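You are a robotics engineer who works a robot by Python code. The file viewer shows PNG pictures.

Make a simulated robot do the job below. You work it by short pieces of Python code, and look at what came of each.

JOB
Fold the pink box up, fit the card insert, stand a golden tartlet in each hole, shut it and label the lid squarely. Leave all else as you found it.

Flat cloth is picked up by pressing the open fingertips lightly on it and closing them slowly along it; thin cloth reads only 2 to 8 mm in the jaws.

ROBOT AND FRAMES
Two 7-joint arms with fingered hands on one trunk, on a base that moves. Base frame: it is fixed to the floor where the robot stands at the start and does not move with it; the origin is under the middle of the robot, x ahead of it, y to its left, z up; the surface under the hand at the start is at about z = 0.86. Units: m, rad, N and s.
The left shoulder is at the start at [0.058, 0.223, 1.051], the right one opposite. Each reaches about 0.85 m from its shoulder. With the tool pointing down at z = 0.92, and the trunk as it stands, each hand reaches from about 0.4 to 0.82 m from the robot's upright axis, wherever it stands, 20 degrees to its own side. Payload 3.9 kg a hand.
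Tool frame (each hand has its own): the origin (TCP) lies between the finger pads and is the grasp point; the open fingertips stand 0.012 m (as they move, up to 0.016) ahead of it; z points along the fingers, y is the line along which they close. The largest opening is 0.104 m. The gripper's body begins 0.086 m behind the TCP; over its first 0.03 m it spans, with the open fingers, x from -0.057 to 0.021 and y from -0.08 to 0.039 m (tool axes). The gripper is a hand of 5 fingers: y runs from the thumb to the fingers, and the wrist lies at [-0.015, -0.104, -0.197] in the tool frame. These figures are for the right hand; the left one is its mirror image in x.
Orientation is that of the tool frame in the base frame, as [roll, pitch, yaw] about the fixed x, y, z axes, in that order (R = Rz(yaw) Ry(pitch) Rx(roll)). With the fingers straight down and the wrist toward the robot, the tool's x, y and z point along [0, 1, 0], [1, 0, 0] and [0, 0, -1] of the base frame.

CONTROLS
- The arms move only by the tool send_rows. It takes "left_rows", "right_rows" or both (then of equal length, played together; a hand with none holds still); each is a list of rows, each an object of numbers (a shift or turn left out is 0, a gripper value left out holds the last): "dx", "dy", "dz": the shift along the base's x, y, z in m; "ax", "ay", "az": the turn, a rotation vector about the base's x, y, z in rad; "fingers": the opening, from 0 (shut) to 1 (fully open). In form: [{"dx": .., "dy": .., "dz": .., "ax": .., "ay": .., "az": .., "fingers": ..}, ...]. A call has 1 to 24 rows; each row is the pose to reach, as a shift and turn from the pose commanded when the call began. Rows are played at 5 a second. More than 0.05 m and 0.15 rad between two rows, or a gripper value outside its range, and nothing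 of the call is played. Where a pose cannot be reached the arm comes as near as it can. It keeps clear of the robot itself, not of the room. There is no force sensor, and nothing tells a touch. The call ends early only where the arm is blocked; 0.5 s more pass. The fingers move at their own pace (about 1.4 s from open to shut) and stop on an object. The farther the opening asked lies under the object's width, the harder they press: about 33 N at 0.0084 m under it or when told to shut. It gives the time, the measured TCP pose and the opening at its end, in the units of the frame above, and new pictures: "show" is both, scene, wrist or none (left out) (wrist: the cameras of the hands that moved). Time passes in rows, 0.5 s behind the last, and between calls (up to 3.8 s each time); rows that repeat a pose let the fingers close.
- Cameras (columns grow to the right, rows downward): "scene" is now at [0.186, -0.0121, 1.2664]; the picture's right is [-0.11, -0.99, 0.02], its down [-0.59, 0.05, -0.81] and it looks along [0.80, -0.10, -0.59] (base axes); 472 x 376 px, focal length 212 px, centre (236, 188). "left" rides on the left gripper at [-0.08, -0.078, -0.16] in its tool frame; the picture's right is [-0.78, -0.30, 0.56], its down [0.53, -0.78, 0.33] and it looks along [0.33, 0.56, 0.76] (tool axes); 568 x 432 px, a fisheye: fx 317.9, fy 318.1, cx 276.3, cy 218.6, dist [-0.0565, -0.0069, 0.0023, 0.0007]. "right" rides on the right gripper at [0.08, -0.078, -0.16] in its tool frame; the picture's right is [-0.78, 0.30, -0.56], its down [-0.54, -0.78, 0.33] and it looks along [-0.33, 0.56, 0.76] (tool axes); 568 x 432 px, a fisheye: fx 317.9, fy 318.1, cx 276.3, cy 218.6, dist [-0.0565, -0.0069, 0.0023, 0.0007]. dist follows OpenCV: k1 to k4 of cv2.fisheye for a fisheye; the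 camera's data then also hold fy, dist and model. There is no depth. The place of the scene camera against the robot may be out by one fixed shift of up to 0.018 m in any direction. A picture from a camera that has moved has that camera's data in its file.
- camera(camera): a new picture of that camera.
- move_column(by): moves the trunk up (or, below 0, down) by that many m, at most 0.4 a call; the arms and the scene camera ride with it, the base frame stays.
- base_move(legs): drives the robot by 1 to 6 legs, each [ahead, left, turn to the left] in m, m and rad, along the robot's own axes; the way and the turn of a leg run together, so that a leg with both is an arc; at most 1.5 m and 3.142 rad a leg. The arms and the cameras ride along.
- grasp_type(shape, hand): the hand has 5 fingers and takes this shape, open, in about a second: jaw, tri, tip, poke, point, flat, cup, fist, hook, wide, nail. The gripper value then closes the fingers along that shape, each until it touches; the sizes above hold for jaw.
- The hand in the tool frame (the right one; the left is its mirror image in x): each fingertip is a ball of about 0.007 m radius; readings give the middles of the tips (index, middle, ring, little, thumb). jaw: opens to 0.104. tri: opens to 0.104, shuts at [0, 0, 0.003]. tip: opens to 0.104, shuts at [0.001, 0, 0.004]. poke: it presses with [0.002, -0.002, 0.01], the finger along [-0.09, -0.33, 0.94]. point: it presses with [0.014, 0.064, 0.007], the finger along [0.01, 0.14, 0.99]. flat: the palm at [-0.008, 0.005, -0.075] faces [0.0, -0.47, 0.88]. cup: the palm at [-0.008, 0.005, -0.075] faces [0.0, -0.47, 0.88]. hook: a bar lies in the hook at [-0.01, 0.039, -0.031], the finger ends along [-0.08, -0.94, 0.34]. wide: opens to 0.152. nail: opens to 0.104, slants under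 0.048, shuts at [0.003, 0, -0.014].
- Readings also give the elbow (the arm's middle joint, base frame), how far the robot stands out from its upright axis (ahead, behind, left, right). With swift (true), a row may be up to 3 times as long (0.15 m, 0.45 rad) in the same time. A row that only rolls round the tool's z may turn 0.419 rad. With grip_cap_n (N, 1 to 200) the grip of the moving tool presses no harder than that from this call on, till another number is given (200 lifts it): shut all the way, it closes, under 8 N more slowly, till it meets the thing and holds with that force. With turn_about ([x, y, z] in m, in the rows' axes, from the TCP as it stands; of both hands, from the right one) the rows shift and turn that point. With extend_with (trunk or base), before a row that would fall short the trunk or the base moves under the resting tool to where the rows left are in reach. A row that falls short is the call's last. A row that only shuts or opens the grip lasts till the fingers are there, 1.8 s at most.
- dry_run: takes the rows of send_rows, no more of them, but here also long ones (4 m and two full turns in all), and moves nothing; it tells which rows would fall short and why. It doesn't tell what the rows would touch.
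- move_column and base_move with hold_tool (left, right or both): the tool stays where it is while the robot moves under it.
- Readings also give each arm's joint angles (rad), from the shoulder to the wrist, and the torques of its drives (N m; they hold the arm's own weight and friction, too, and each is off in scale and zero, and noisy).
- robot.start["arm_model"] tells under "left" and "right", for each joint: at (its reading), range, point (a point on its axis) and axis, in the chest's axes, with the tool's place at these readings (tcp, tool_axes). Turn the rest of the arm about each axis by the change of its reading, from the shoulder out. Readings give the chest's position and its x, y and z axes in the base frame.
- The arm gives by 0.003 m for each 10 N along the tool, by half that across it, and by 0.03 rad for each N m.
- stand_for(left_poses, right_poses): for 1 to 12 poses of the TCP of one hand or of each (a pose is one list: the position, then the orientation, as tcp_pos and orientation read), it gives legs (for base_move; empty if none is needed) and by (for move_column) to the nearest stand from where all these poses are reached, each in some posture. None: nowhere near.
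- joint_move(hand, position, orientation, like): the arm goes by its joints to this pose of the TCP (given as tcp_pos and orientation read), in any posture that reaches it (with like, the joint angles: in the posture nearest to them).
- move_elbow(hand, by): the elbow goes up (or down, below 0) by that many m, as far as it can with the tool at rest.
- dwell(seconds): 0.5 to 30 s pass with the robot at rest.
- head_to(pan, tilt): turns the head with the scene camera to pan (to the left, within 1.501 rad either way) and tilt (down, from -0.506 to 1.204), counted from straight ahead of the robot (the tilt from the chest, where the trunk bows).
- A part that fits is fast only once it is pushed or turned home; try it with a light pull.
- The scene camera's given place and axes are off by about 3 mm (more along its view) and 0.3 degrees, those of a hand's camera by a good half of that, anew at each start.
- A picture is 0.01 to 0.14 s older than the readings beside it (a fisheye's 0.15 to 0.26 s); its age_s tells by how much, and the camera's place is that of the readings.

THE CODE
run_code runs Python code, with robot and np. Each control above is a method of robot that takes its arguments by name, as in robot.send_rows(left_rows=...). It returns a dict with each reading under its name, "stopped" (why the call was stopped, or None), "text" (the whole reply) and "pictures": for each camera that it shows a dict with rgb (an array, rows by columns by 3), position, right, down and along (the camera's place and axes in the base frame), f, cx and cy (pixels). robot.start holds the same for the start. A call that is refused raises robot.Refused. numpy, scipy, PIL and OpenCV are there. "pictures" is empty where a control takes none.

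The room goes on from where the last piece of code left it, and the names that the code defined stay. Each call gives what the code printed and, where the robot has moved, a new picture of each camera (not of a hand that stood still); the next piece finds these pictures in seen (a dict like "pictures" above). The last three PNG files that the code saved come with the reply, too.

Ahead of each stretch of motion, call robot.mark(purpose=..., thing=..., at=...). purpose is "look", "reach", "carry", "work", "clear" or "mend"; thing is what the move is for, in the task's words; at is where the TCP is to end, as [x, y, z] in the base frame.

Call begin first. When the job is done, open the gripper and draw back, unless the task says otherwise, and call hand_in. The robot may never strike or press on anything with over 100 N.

Request:
begin()

```text
The code runs in /workdir/runs/start0.
t: 0.0
left_tcp_pos: [0.5291, 0.2134, 1.017]
left_orientation: [-3.139, 0.0, 1.571]
left_width: 0.1038
left_shape: jaw
left_fingertips: [[-0.0062, 0.0575, 0.0033], [0.0108, 0.0588, 0.0034], [0.0279, 0.0602, -0.0002], [0.0433, 0.0575, -0.0187], [0.0005, -0.0591, 0.0027]]
left_joint angles: [1.508, 0.679, -0.677, 1.897, 0.995, -1.958, 0.798]
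left_joint torques: [14.22, 2.11, 5.51, 0.86, -0.57, 0.49, -0.01]
left_elbow: [0.316, 0.4193, 1.0062]
right_tcp_pos: [0.5934, -0.1981, 1.0495]
right_orientation: [-3.14, 0.0, 1.571]
right_width: 0.1036
right_shape: jaw
right_fingertips: [[0.0059, 0.0569, 0.0029], [-0.0114, 0.059, 0.0037], [-0.0285, 0.0591, 0.0002], [-0.0436, 0.0567, -0.0191], [-0.0004, -0.0594, 0.0014]]
right_joint angles: [1.817, 0.653, -1.037, 1.578, -2.018, 1.721, -2.372]
right_joint torques: [17.78, -0.39, 6.33, -0.87, -0.4, -0.61, 0.04]
right_elbow: [0.3261, -0.4071, 1.0811]
trunk travel left (down, up): [-0.175, 0.216]
robot x, y, heading: [0.0006, 0.0, 0.003]
stands out: [0.67, 0.423, 0.499, 0.488]
chest position: [0.0203, 0.001, 1.0563]
chest axes: [[0.9856, 0.0, -0.169], [0.0, 1.0, -0.0001], [0.169, 0.0001, 0.9856]]
head pan, tilt: [-0.113, 0.459]
at 0 s; pictures: scene, right, left
```

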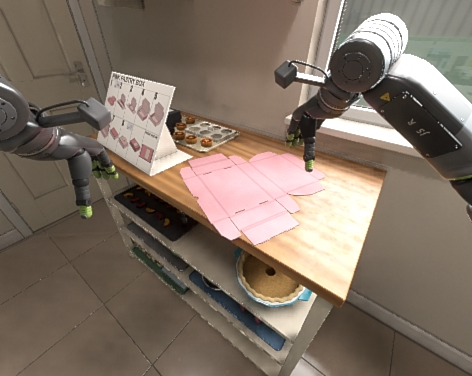

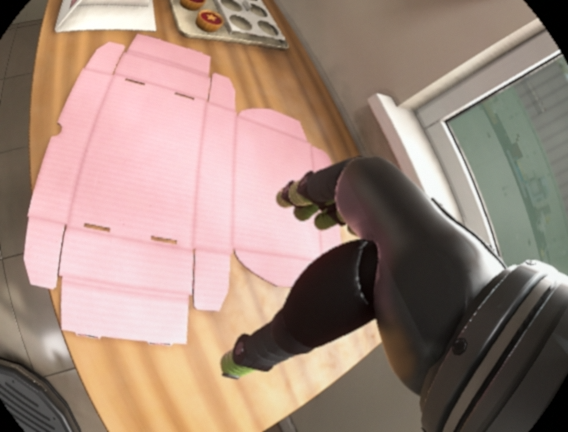

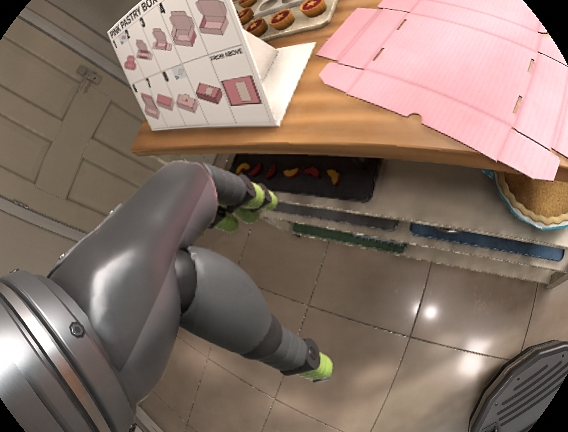

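```python
import cv2, json
from PIL import Image
print(robot.start.keys())
for k,v in robot.start['pictures'].items():
    print(k,{a:(b if a!='rgb' else b.shape) for a,b in v.items()})
print(robot.start['arm_model'])
def save(img,name,scale=1,crop=None):
    if isinstance(img,dict): img=img['rgb']
    if crop: img=img[crop[1]:crop[3],crop[0]:crop[2]]
    img=cv2.resize(np.ascontiguousarray(img),None,fx=scale,fy=scale,interpolation=cv2.INTER_CUBIC)
    Image.fromarray(img).save(name)
P0=robot.start['pictures']
save(P0['scene'],'a.png',4,(60,40,400,280))
save(P0['left'],'b.png',5,(90,0,340,150))
save(P0['right'],'c.png',2.5)
print([m for m in dir(robot) if not m.startswith('_')])
```

```text
dict_keys(['stopped', 'text', 't', 'left_tcp_pos', 'left_orientation', 'left_width', 'left_shape', 'left_fingertips', 'left_joint angles', 'left_joint torques', 'left_elbow', 'right_tcp_pos', 'right_orientation', 'right_width', 'right_shape', 'right_fingertips', 'right_joint angles', 'right_joint torques', 'right_elbow', 'trunk travel left (down, up)', 'robot x, y, heading', 'stands out', 'chest position', 'chest axes', 'head pan, tilt', 'pictures', 'arm_model'])
scene {'position': array([ 0.186 , -0.0121,  1.2664]), 'right': array([-0.1113, -0.9936,  0.0192]), 'down': array([-0.5858,  0.05  , -0.8089]), 'along': array([ 0.8028, -0.1012, -0.5876]), 'f': 211.8, 'cx': 236.0, 'cy': 188.0, 'age_s': 0.044, 'rgb': (376, 472, 3)}
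right {'position': array([ 0.5179, -0.1168,  1.2099]), 'right': array([ 0.2973, -0.7768,  0.5551]), 'down': array([-0.7769, -0.5348, -0.3323]), 'along': array([ 0.555 , -0.3325, -0.7625]), 'f': 317.9, 'cx': 276.3, 'cy': 218.6, 'fy': 318.1, 'dist': array([-0.0565, -0.0069,  0.0023,  0.0007]), 'model': 'fisheye', 'age_s': 0.203, 'rgb': (432, 568, 3)}
left {'position': array([0.4521, 0.1321, 1.1756]), 'right': array([-0.2963, -0.7764, -0.5562]), 'down': array([-0.7773,  0.5344, -0.3319]), 'along': array([ 0.555 ,  0.3339, -0.7618]), 'f': 317.9, 'cx': 276.3, 'cy': 218.6, 'fy': 318.1, 'dist': array([-0.0565, -0.0069,  0.0023,  0.0007]), 'model': 'fisheye', 'age_s': 0.216, 'rgb': (432, 568, 3)}
{'left': {'at': [1.50814, 0.67841, -0.67684, 1.8963, 0.99466, -1.95774, 0.79779], 'range': [[-1.15192, 2.96706], [-0.40143, 2.56563], [-2.56563, 2.56563], [0.03491, 2.51327], [-2.86234, 2.86234], [-2.00713, 2.00713], [-3.00197, 3.00197]], 'point': [[0.0372, 0.1535, 0.0003], [0.0372, 0.223, 0.0003], [0.1136, 0.2847, -0.0043], [0.3006, 0.4188, 0.0001], [0.3344, 0.3634, 0.0747], [0.3689, 0.2271, 0.2247], [0.409, 0.2271, 0.1871]], 'axis': [[0.0, -1.0, -0.0001], [0.0601, -0.0001, 0.9982], [-0.7772, -0.6275, 0.0468], [0.4506, -0.6069, -0.6547], [-0.1676, 0.6628, -0.7298], [-0.4898, -0.6984, -0.5218], [-0.7291, 0.0, 0.6844]], 'slides': [False, False, False, False, False, False, False], 'tcp': [0.5054, 0.2121, 0.0481], 'tool_axes': [[-0.0001, 1.0, 0.0], [0.9854, 0.0001, 0.1704], [0.1704, 0.0, -0.9854]]}, 'right': {'at': [1.81619, 0.65206, -1.03673, 1.57743, -2.01743, 1.72177, -2.37173], 'range': [[-1.15192, 2.96706], [-0.40143, 2.56563], [-2.56563, 2.56563], [0.03491, 2.51327], [-2.86234, 2.86234], [-2.00713, 2.00713], [-3.00197, 3.00197]], 'point': [[0.0373, -0.1536, 0.0003], [0.0373, -0.2231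, 0.0003], [0.113, -0.2828, 0.0195], [0.2973, -0.4082, 0.0766], [0.3492, -0.3537, 0.1406], [0.4266, -0.2122, 0.2682], [0.4667, -0.2122, 0.2305]], 'axis': [[0.0, -1.0, -0.0001], [0.2454, 0.0001, -0.9694], [0.7706, -0.6068, 0.195], [-0.5106, -0.4046, 0.7586], [0.3763, 0.6882, 0.6203], [-0.4767, 0.7179, -0.5073], [0.7288, 0.0001, -0.6847]], 'slides': [False, False, False, False, False, False, False], 'tcp': [0.563, -0.1971, 0.0916], 'tool_axes': [[-0.0002, 1.0, 0.0], [0.9854, 0.0002, 0.17], [0.17, 0.0, -0.9854]]}}
['Refused', 'start']
at 0 s; pictures: a.png, b.png, c.png
```

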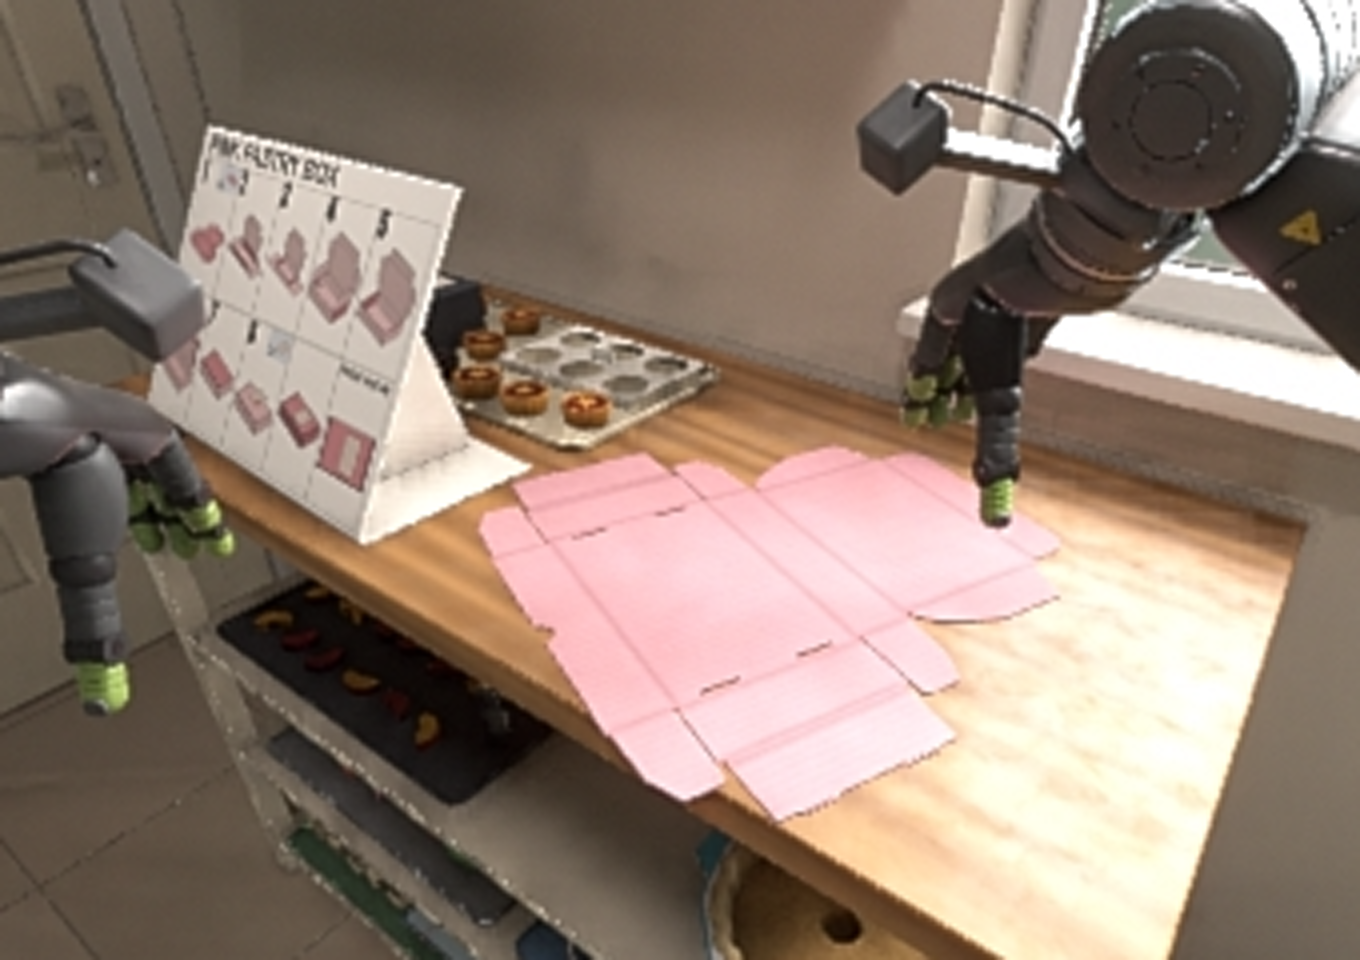

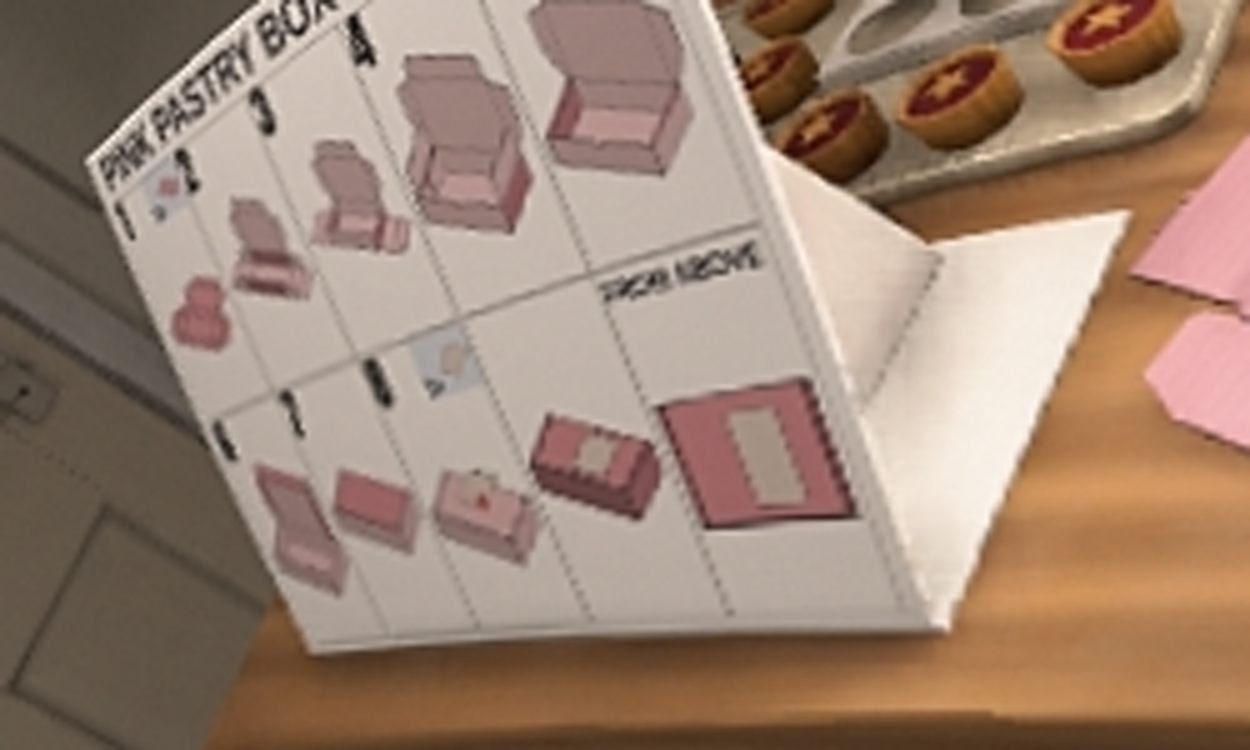

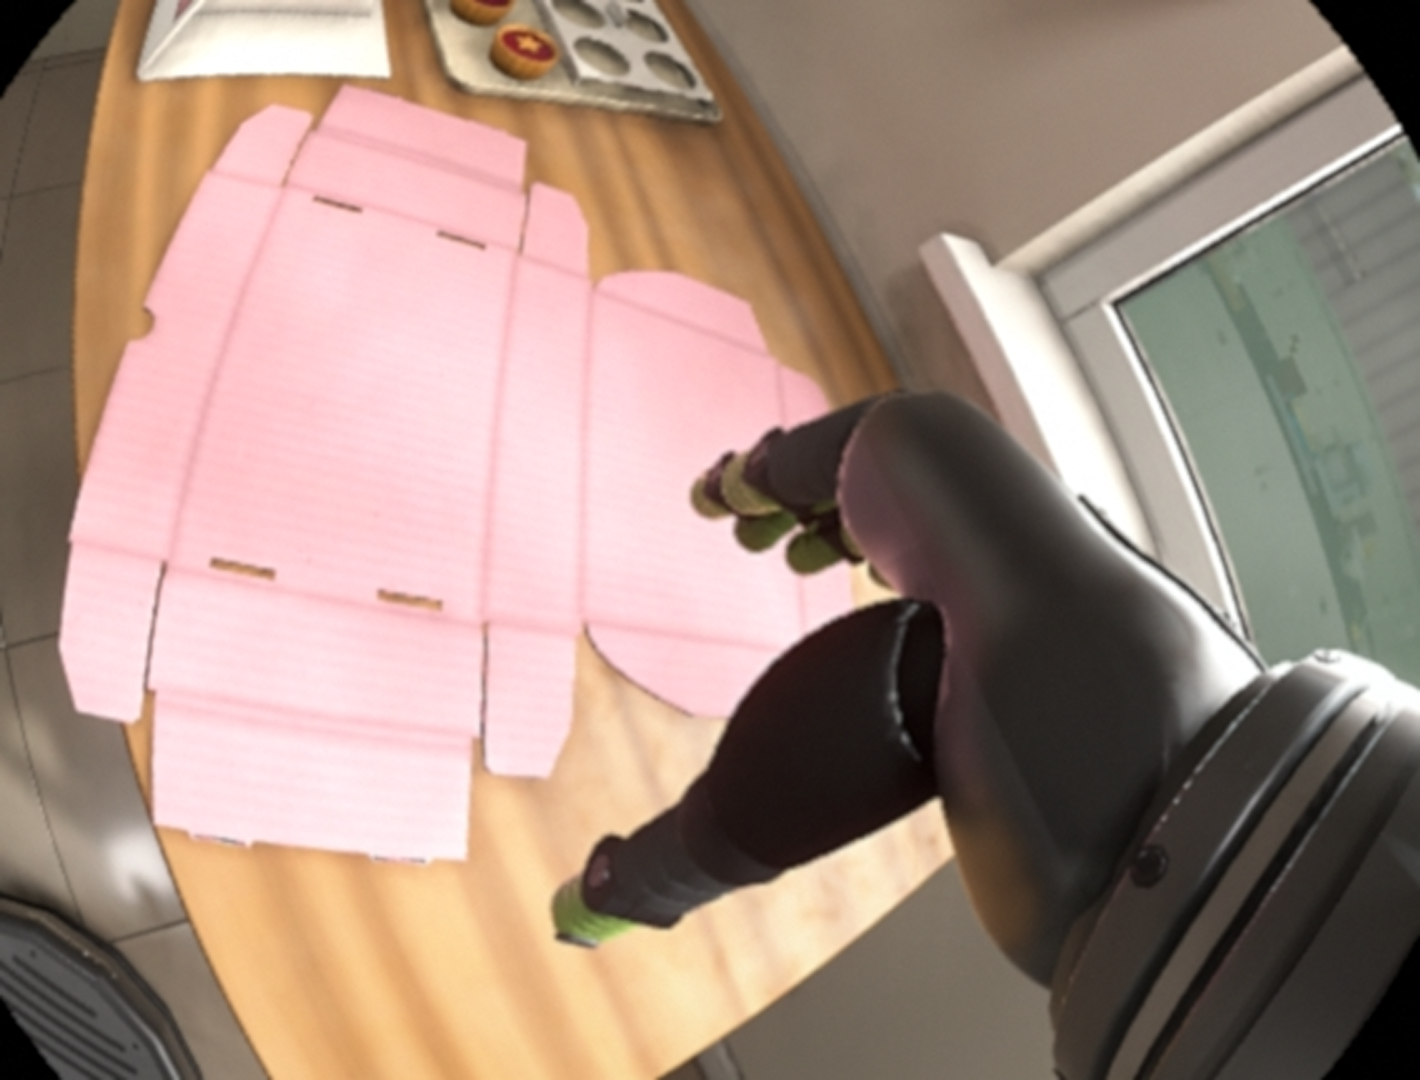

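```python
import os, pickle
from scipy.spatial.transform import Rotation as Rot
np.set_printoptions(precision=4,suppress=True,linewidth=160)
def camR(c):
    M=np.array([c['right'],c['down'],c['along']],float)
    U,_,Vt=np.linalg.svd(M); return U@Vt
def proj(c,P):
    P=np.asarray(P,float); sh=P.shape[:-1]; P=P.reshape(-1,3)
    q=(P-np.asarray(c['position']))@camR(c).T
    if c.get('model')=='fisheye':
        r=np.hypot(q[:,0],q[:,1])+1e-12; th=np.arctan2(r,q[:,2]); k=c['dist']
        td=th*(1+k[0]*th**2+k[1]*th**4+k[2]*th**6+k[3]*th**8)
        td=np.where(th>1.6,1e3,td)
        u=c['cx']+c['f']*td*q[:,0]/r; v=c['cy']+c['fy']*td*q[:,1]/r
    else:
        z=np.where(q[:,2]>1e-3,q[:,2],1e-6)
        u=c['cx']+c['f']*q[:,0]/z; v=c['cy']+c['f']*q[:,1]/z
    return np.stack([u,v],-1).reshape(*sh,2)
def ray(c,uv):
    u,v=uv
    if c.get('model')=='fisheye':
        x=(u-c['cx'])/c['f']; y=(v-c['cy'])/c['fy']; td=np.hypot(x,y)+1e-12; k=c['dist']; th=td
        for _ in range(20):
            f=th*(1+k[0]*th**2+k[1]*th**4+k[2]*th**6+k[3]*th**8)-td
            df=1+3*k[0]*th**2+5*k[1]*th**4+7*k[2]*th**6+9*k[3]*th**8
            th-=f/df
        d=np.array([np.sin(th)*x/td,np.sin(th)*y/td,np.cos(th)])
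    else:
        d=np.array([(u-c['cx'])/c['f'],(v-c['cy'])/c['f'],1.0]); d/=np.linalg.norm(d)
    return camR(c).T@d
def hit(c,uv,z):
    d=ray(c,uv); p=np.asarray(c['position']); return p+d*(z-p[2])/d[2]
def tri(obs):
    A=np.zeros((3,3)); b=np.zeros(3)
    for c,uv in obs:
        d=ray(c,uv); M=np.eye(3)-np.outer(d,d); A+=M; b+=M@np.asarray(c['position'])
    p=np.linalg.solve(A,b)
    return p,[float(np.linalg.norm(proj(c,p)-np.array(uv))) for c,uv in obs]
def planeview(c,o,ex,ey,w,h,res):
    # picture: columns along ex, rows along ey from o
    U,V=np.meshgrid(np.arange(int(w/res))*res,np.arange(int(h/res))*res)
    P=np.asarray(o)+U[...,None]*np.asarray(ex)+V[...,None]*np.asarray(ey)
    uv=proj(c,P).astype(np.float32)
    return cv2.remap(c['rgb'],uv[...,0],uv[...,1],cv2.INTER_CUBIC)
def ortho(c,z,x0,x1,y0,y1,res=0.001,grid=0.1):
    im=planeview(c,[x1,y1,z],[0,-1,0],[-1,0,0],y1-y0,x1-x0,res).copy()
    if grid:
        for x in np.arange(np.ceil(x0/grid)*grid,x1,grid):
            r=int(round((x1-x)/res)); 
            for y in np.arange(np.ceil(y0/grid)*grid,y1,grid):
                cc=int(round((y1-y)/res)); cv2.drawMarker(im,(cc,r),(0,255,255),cv2.MARKER_CROSS,7,1)
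            cv2.putText(im,'%.2f'%x,(2,r),0,0.4,(0,255,255),1)
        for y in np.arange(np.ceil(y0/grid)*grid,y1,grid):
            cv2.putText(im,'%.2f'%y,(int((y1-y)/res),12),0,0.4,(0,255,255),1)
    return im
for n,k in zip('abc',['scene','left','right']):
    save(ortho(P0[k],0.86,0.3,1.3,-0.65,0.65),n+'.png')
print(os.getcwd(), os.listdir('.'))
```

```text
/workdir/runs/start0 ['now.json', '.link', '.new', 'a.png', '.mark', 'c.png', '.shown', 'printed.txt', 'pics', 'b.png']
at 0 s; pictures: a.png, b.png, c.png
```

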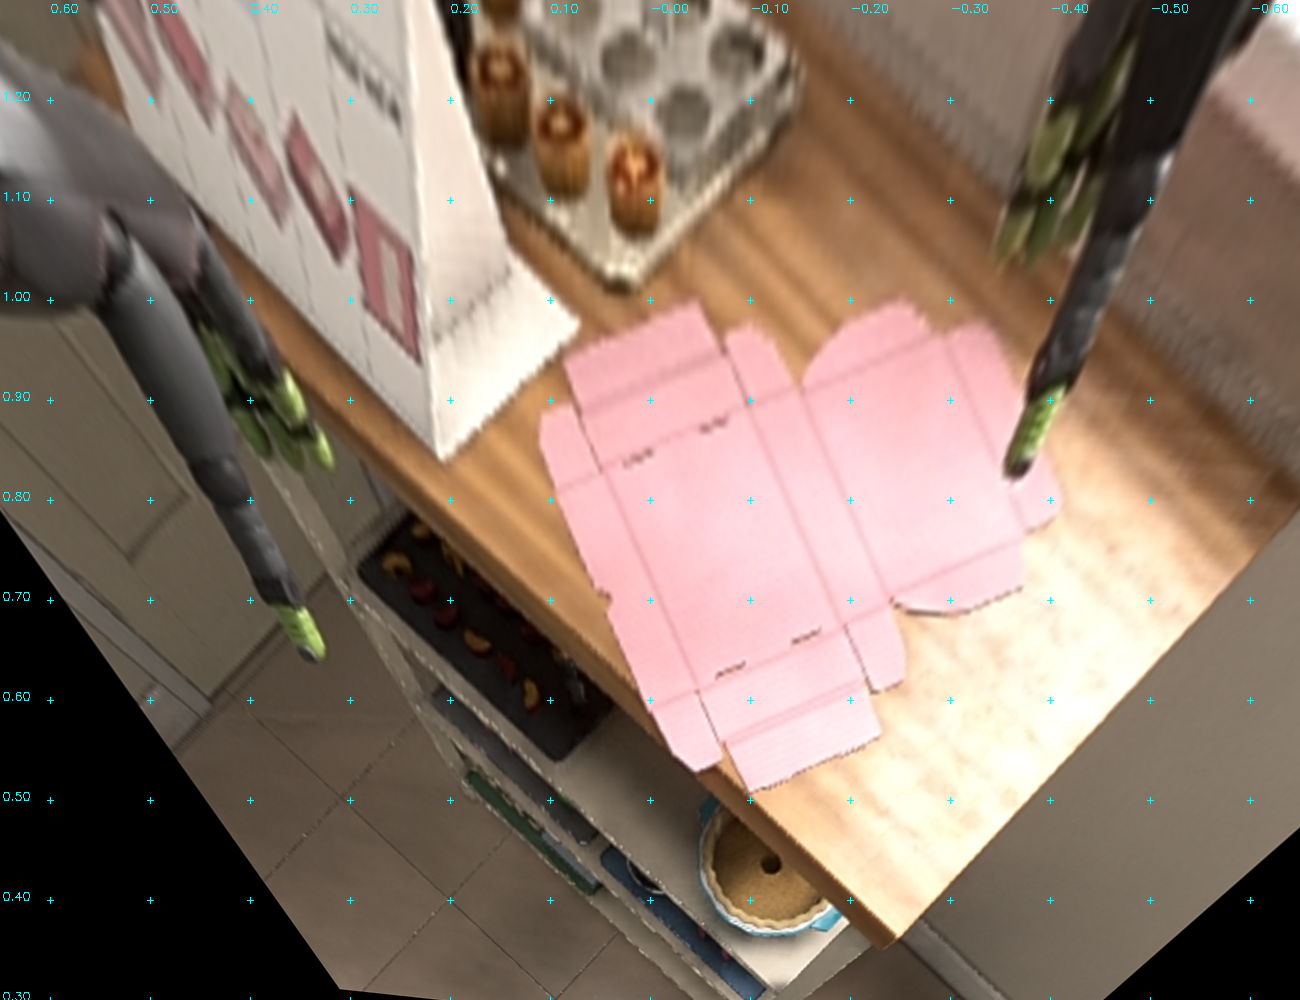

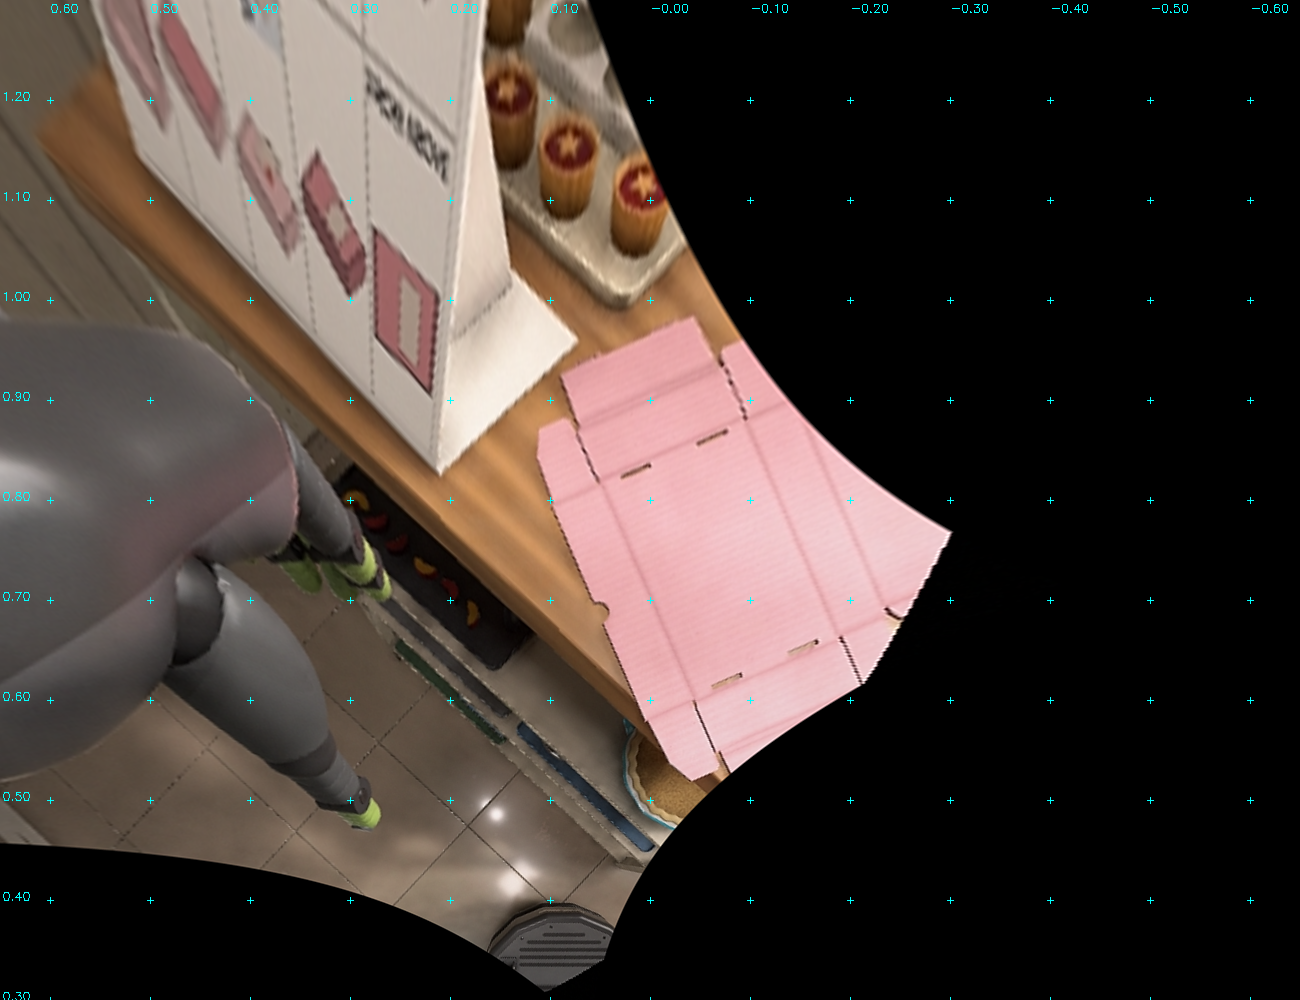

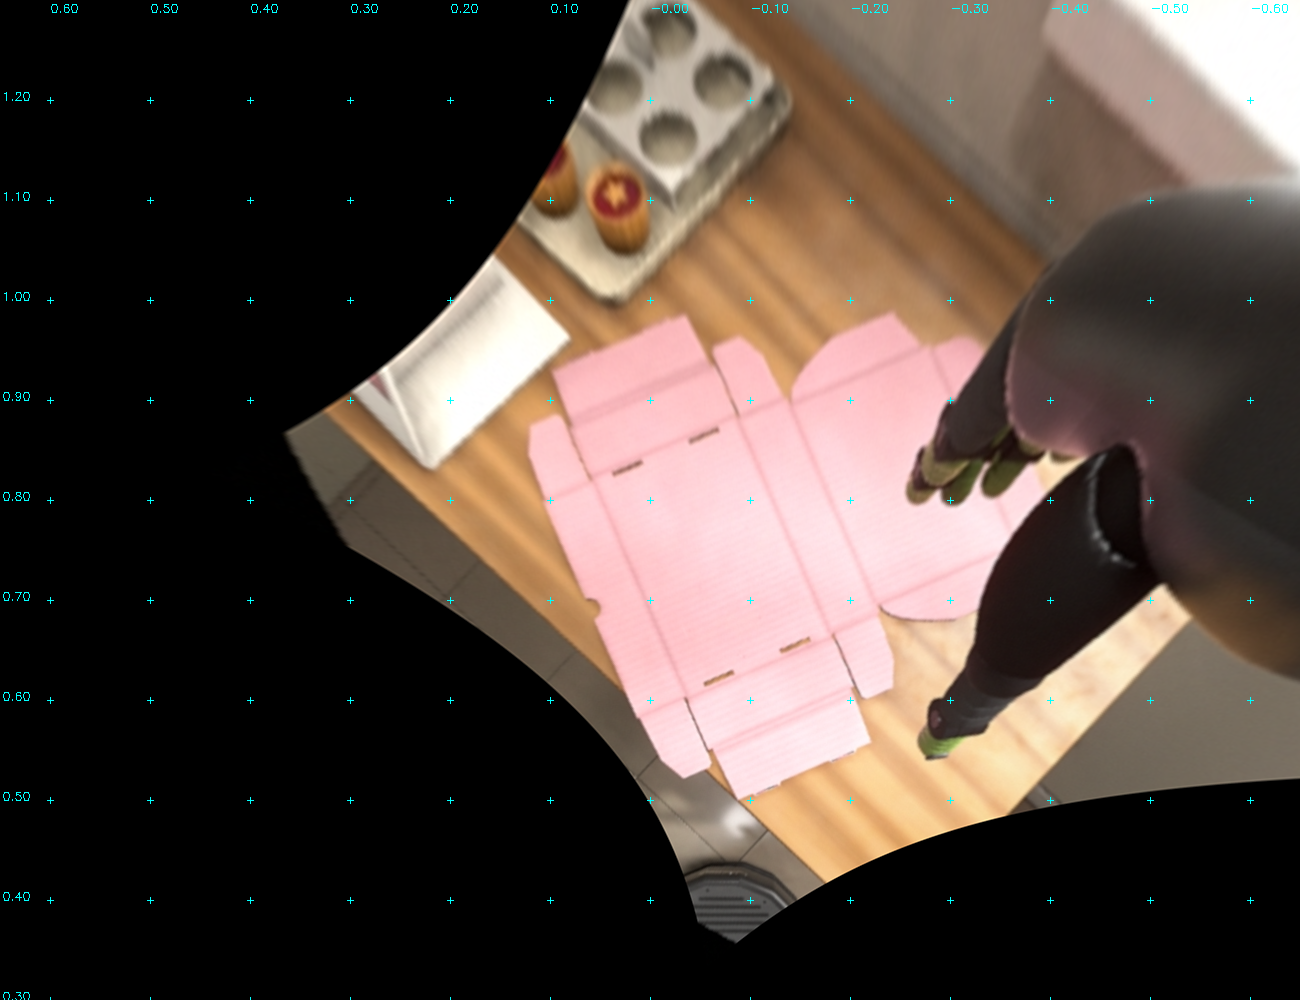

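```python
def frame2(o,ang):
    a=np.radians(ang); return np.array(o,float),np.array([np.cos(a),np.sin(a),0]),np.array([-np.sin(a),np.cos(a),0])
def fview(c,F,z,X0,X1,Y0,Y1,res=0.0005,grid=0.05,gain=None):
    o,ex,ey=F; o=np.array([o[0],o[1],z])
    im=planeview(c,o+X1*ex+Y1*ey,-ey,-ex,Y1-Y0,X1-X0,res).copy()
    if gain: im=np.clip((im.astype(float)-gain[0])*gain[1],0,255).astype(np.uint8)
    if grid:
        for x in np.arange(np.ceil(X0/grid)*grid,X1,grid):
            r=int(round((X1-x)/res))
            for y in np.arange(np.ceil(Y0/grid)*grid,Y1,grid):
                cc=int(round((Y1-y)/res)); cv2.drawMarker(im,(cc,r),(0,160,255),cv2.MARKER_CROSS,7,1)
            cv2.putText(im,'%.2f'%x,(2,r),0,0.4,(0,255,255),1)
        for y in np.arange(np.ceil(Y0/grid)*grid,Y1,grid):
            cv2.putText(im,'%.2f'%y,(int((Y1-y)/res),12),0,0.4,(0,255,255),1)
    return im
FB=frame2([0.735,-0.06,0],-66.3)
for n,k in zip('abc',['scene','left','right']):
    save(fview(P0[k],FB,0.87,-0.2,0.38,-0.3,0.3),n+'.png')
```

```text
at 0 s; pictures: a.png, b.png, c.png
```

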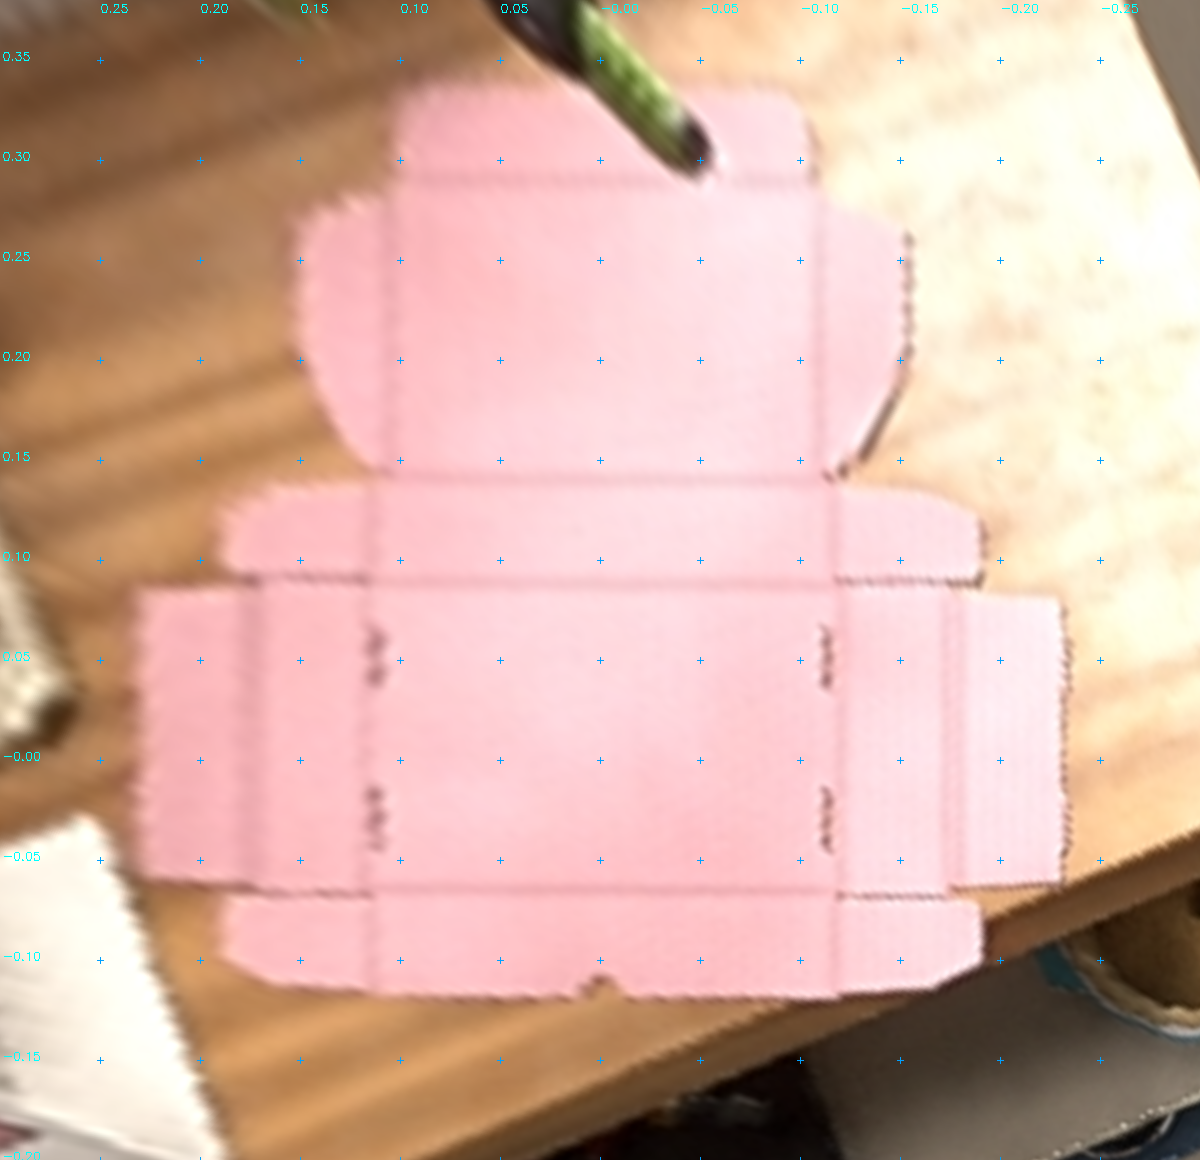

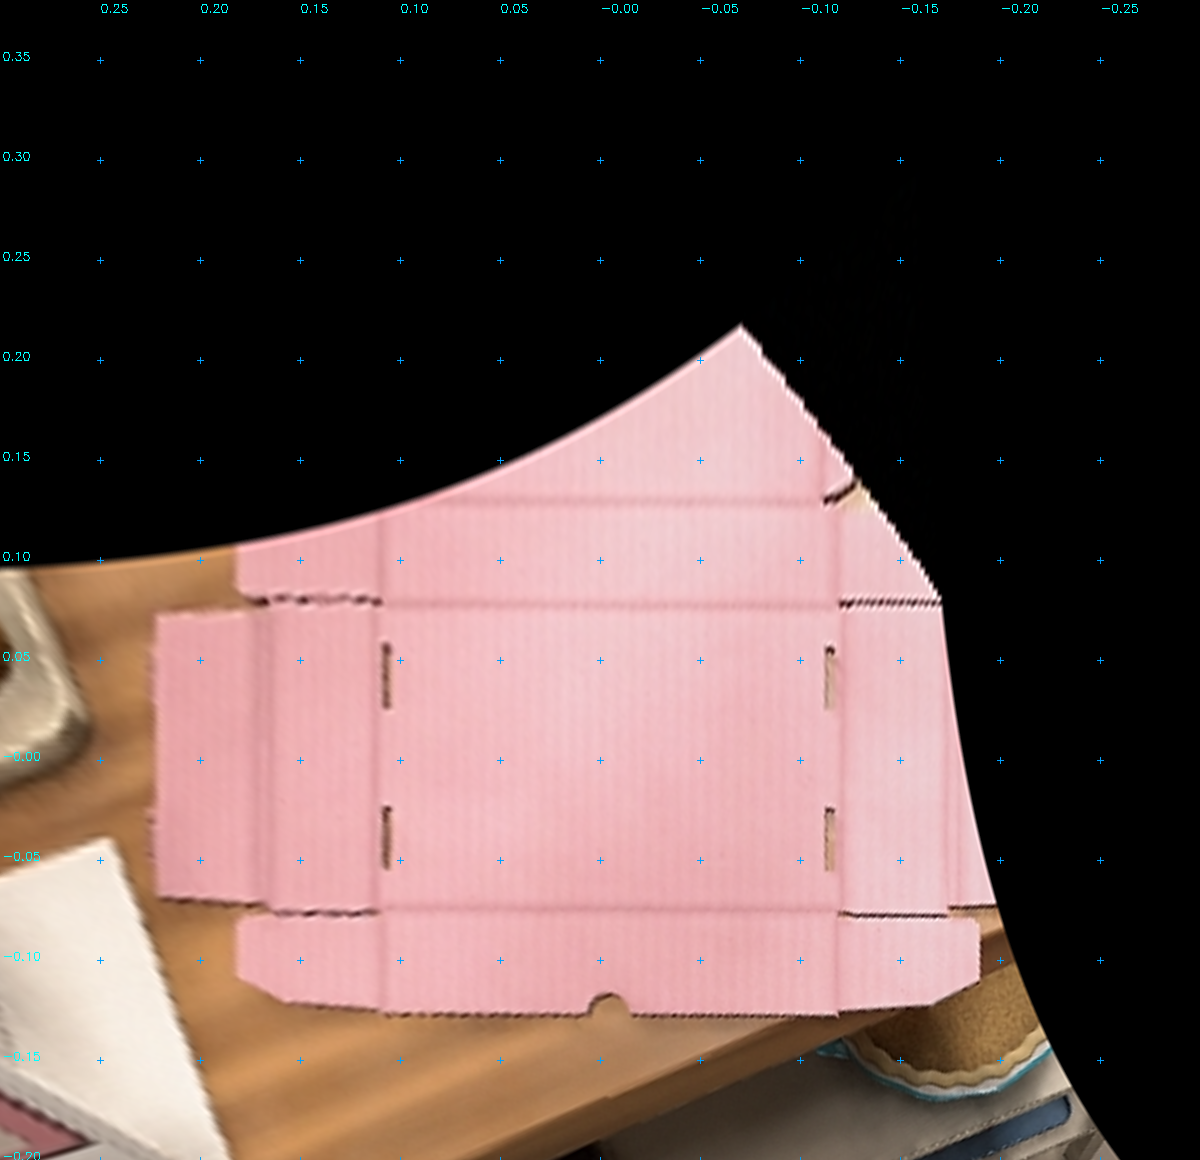

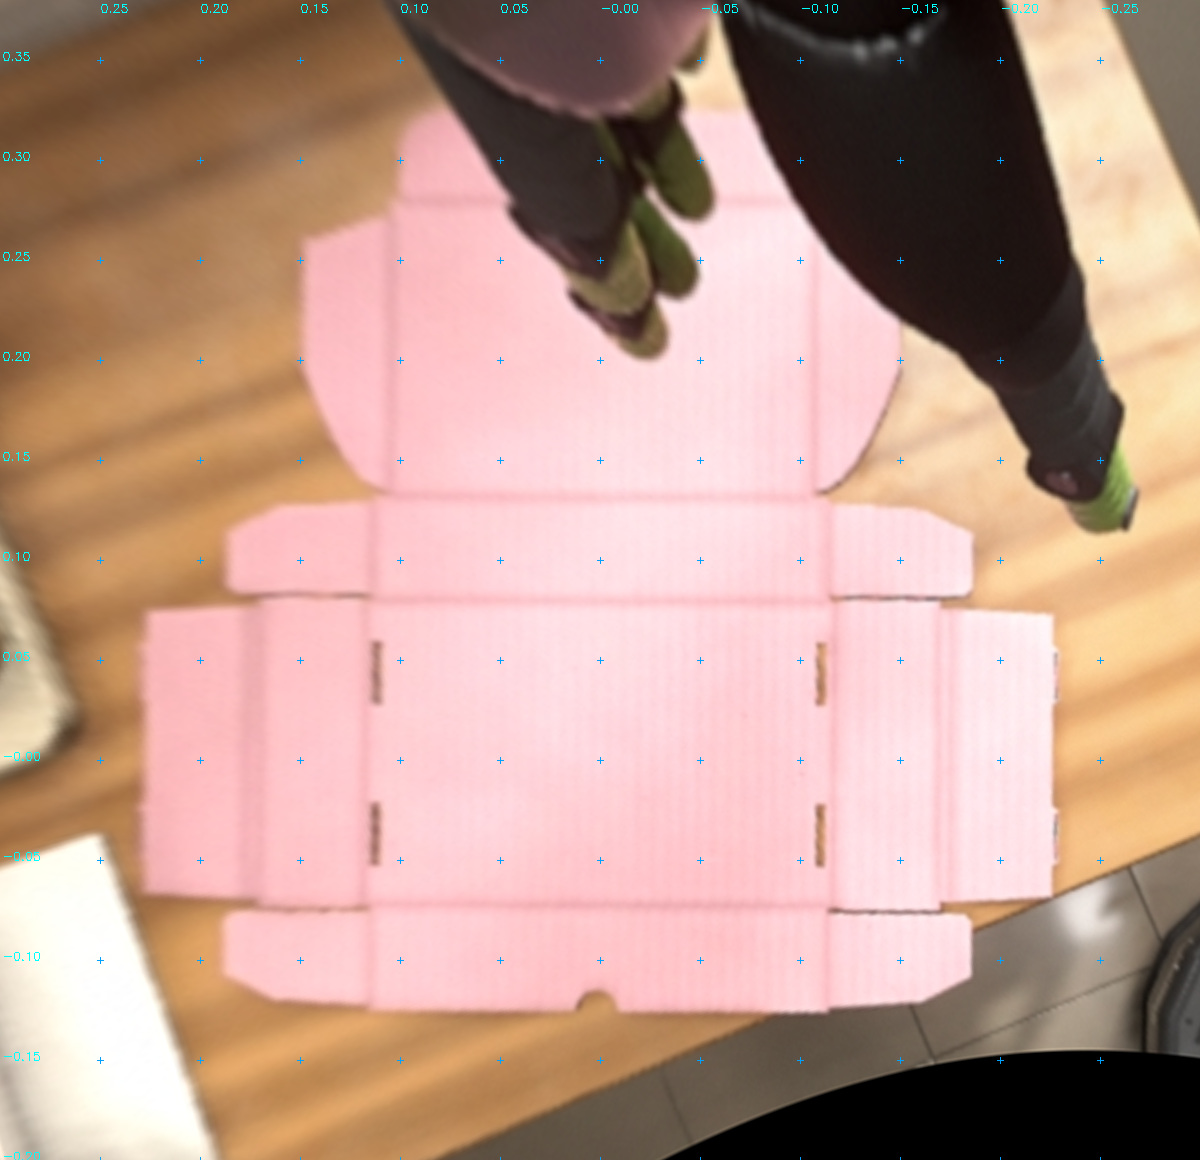

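```python
cl,cs,cr=P0['left'],P0['scene'],P0['right']
# card corners
bl=hit(cl,(90+310/5,655/5),0.866); br=hit(cl,(90+935/5,632/5),0.866)
tl,e=tri([(cl,(90+85/5,160/5)),(cs,(60+210/4,40+127/4))]); print(bl,br,tl,e)
ex=(br-bl)/np.linalg.norm(br-bl); up=tl-bl; up-=ex*(up@ex); hgt=np.linalg.norm(up); up/=hgt
print(np.linalg.norm(br-bl),hgt,up)
save(planeview(cl,bl+up*(hgt+0.01)-ex*0.01,ex,-up,0.45,hgt+0.02,0.00033),'a.png')
save(cr,'b.png',8,(205,320,275,390))
save(cl,'c.png',8,(205,170,295,240))

AM=robot.start['arm_model']
def fk_chest(side,q):
    m=AM[side]; R=np.eye(3); p=np.zeros(3); pts=[]; axs=[]
    for i in range(7):
        a=np.array(m['axis'][i]); a/=np.linalg.norm(a); c=np.array(m['point'][i])
        pts.append(R@c+p); axs.append(R@a)
        Ri=Rot.from_rotvec(a*(q[i]-m['at'][i])).as_matrix()
        p=R@(c-Ri@c)+p; R=R@Ri
    T=np.array(m['tool_axes']).T; U,_,Vt=np.linalg.svd(T)
    return R@np.array(m['tcp'])+p, R@(U@Vt), np.array(pts), np.array(axs)
S=robot.start
Rc=np.array(S['chest axes']).T; pc=np.array(S['chest position'])
for s in ('left','right'):
    p,R,pts,axs=fk_chest(s,S[s+'_joint angles']); print(s,Rc@p+pc,S[s+'_tcp_pos'],Rc@pts[3]+pc, S[s+'_elbow'])
    print(' joints in tool frame',(pts-p)@R, axs@R)
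```

```text
[1.1265 0.5039 0.866 ] [0.8194 0.2123 0.866 ] [1.353  0.4331 1.1161] [1.1512593827744537, 0.8805536001431082]
0.4234132680729377 0.32475797772553916 [ 0.4393 -0.4627  0.77  ]
left [0.5264 0.2133 1.0182] [0.5291, 0.2134, 1.017] [0.3165 0.42   1.0055] [0.316, 0.4193, 1.0062]
 joints in tool frame [[-0.0586 -0.4693 -0.0327]
 [ 0.0109 -0.4693 -0.0327]
 [ 0.0726 -0.3948 -0.0151]
 [ 0.2067 -0.2099  0.0124]
 [ 0.1513 -0.1639 -0.0553]
 [ 0.015  -0.1044 -0.1973]
 [ 0.015  -0.0713 -0.1534]] [[-1.     -0.0002 -0.0003]
 [ 0.0003  0.2292 -0.9734]
 [-0.6277 -0.7576 -0.1787]
 [-0.6069  0.3327  0.7218]
 [ 0.6629 -0.2891  0.6906]
 [-0.6982 -0.5718  0.4308]
 [ 0.0001 -0.6018 -0.7986]]
right [ 0.5908 -0.1965  1.0519] [0.5934, -0.1981, 1.0495] [ 0.3261 -0.4074  1.0818] [0.3261, -0.4071, 1.0811]
 joints in tool frame [[ 0.0438 -0.5337  0.0001]
 [-0.0257 -0.5337  0.0001]
 [-0.0854 -0.4559 -0.0059]
 [-0.211  -0.2646 -0.0305]
 [-0.1565 -0.2025 -0.0847]
 [-0.0151 -0.1044 -0.1972]
 [-0.0151 -0.0713 -0.1532]] [[-1.      0.      0.0004]
 [ 0.0004  0.076   0.9971]
 [-0.6075  0.792  -0.0601]
 [-0.4045 -0.3736 -0.8348]
 [ 0.688   0.4771 -0.5468]
 [ 0.7182 -0.5557  0.4188]
 [-0.      0.6018  0.7986]]
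at 0 s; pictures: a.png, b.png, c.png
```

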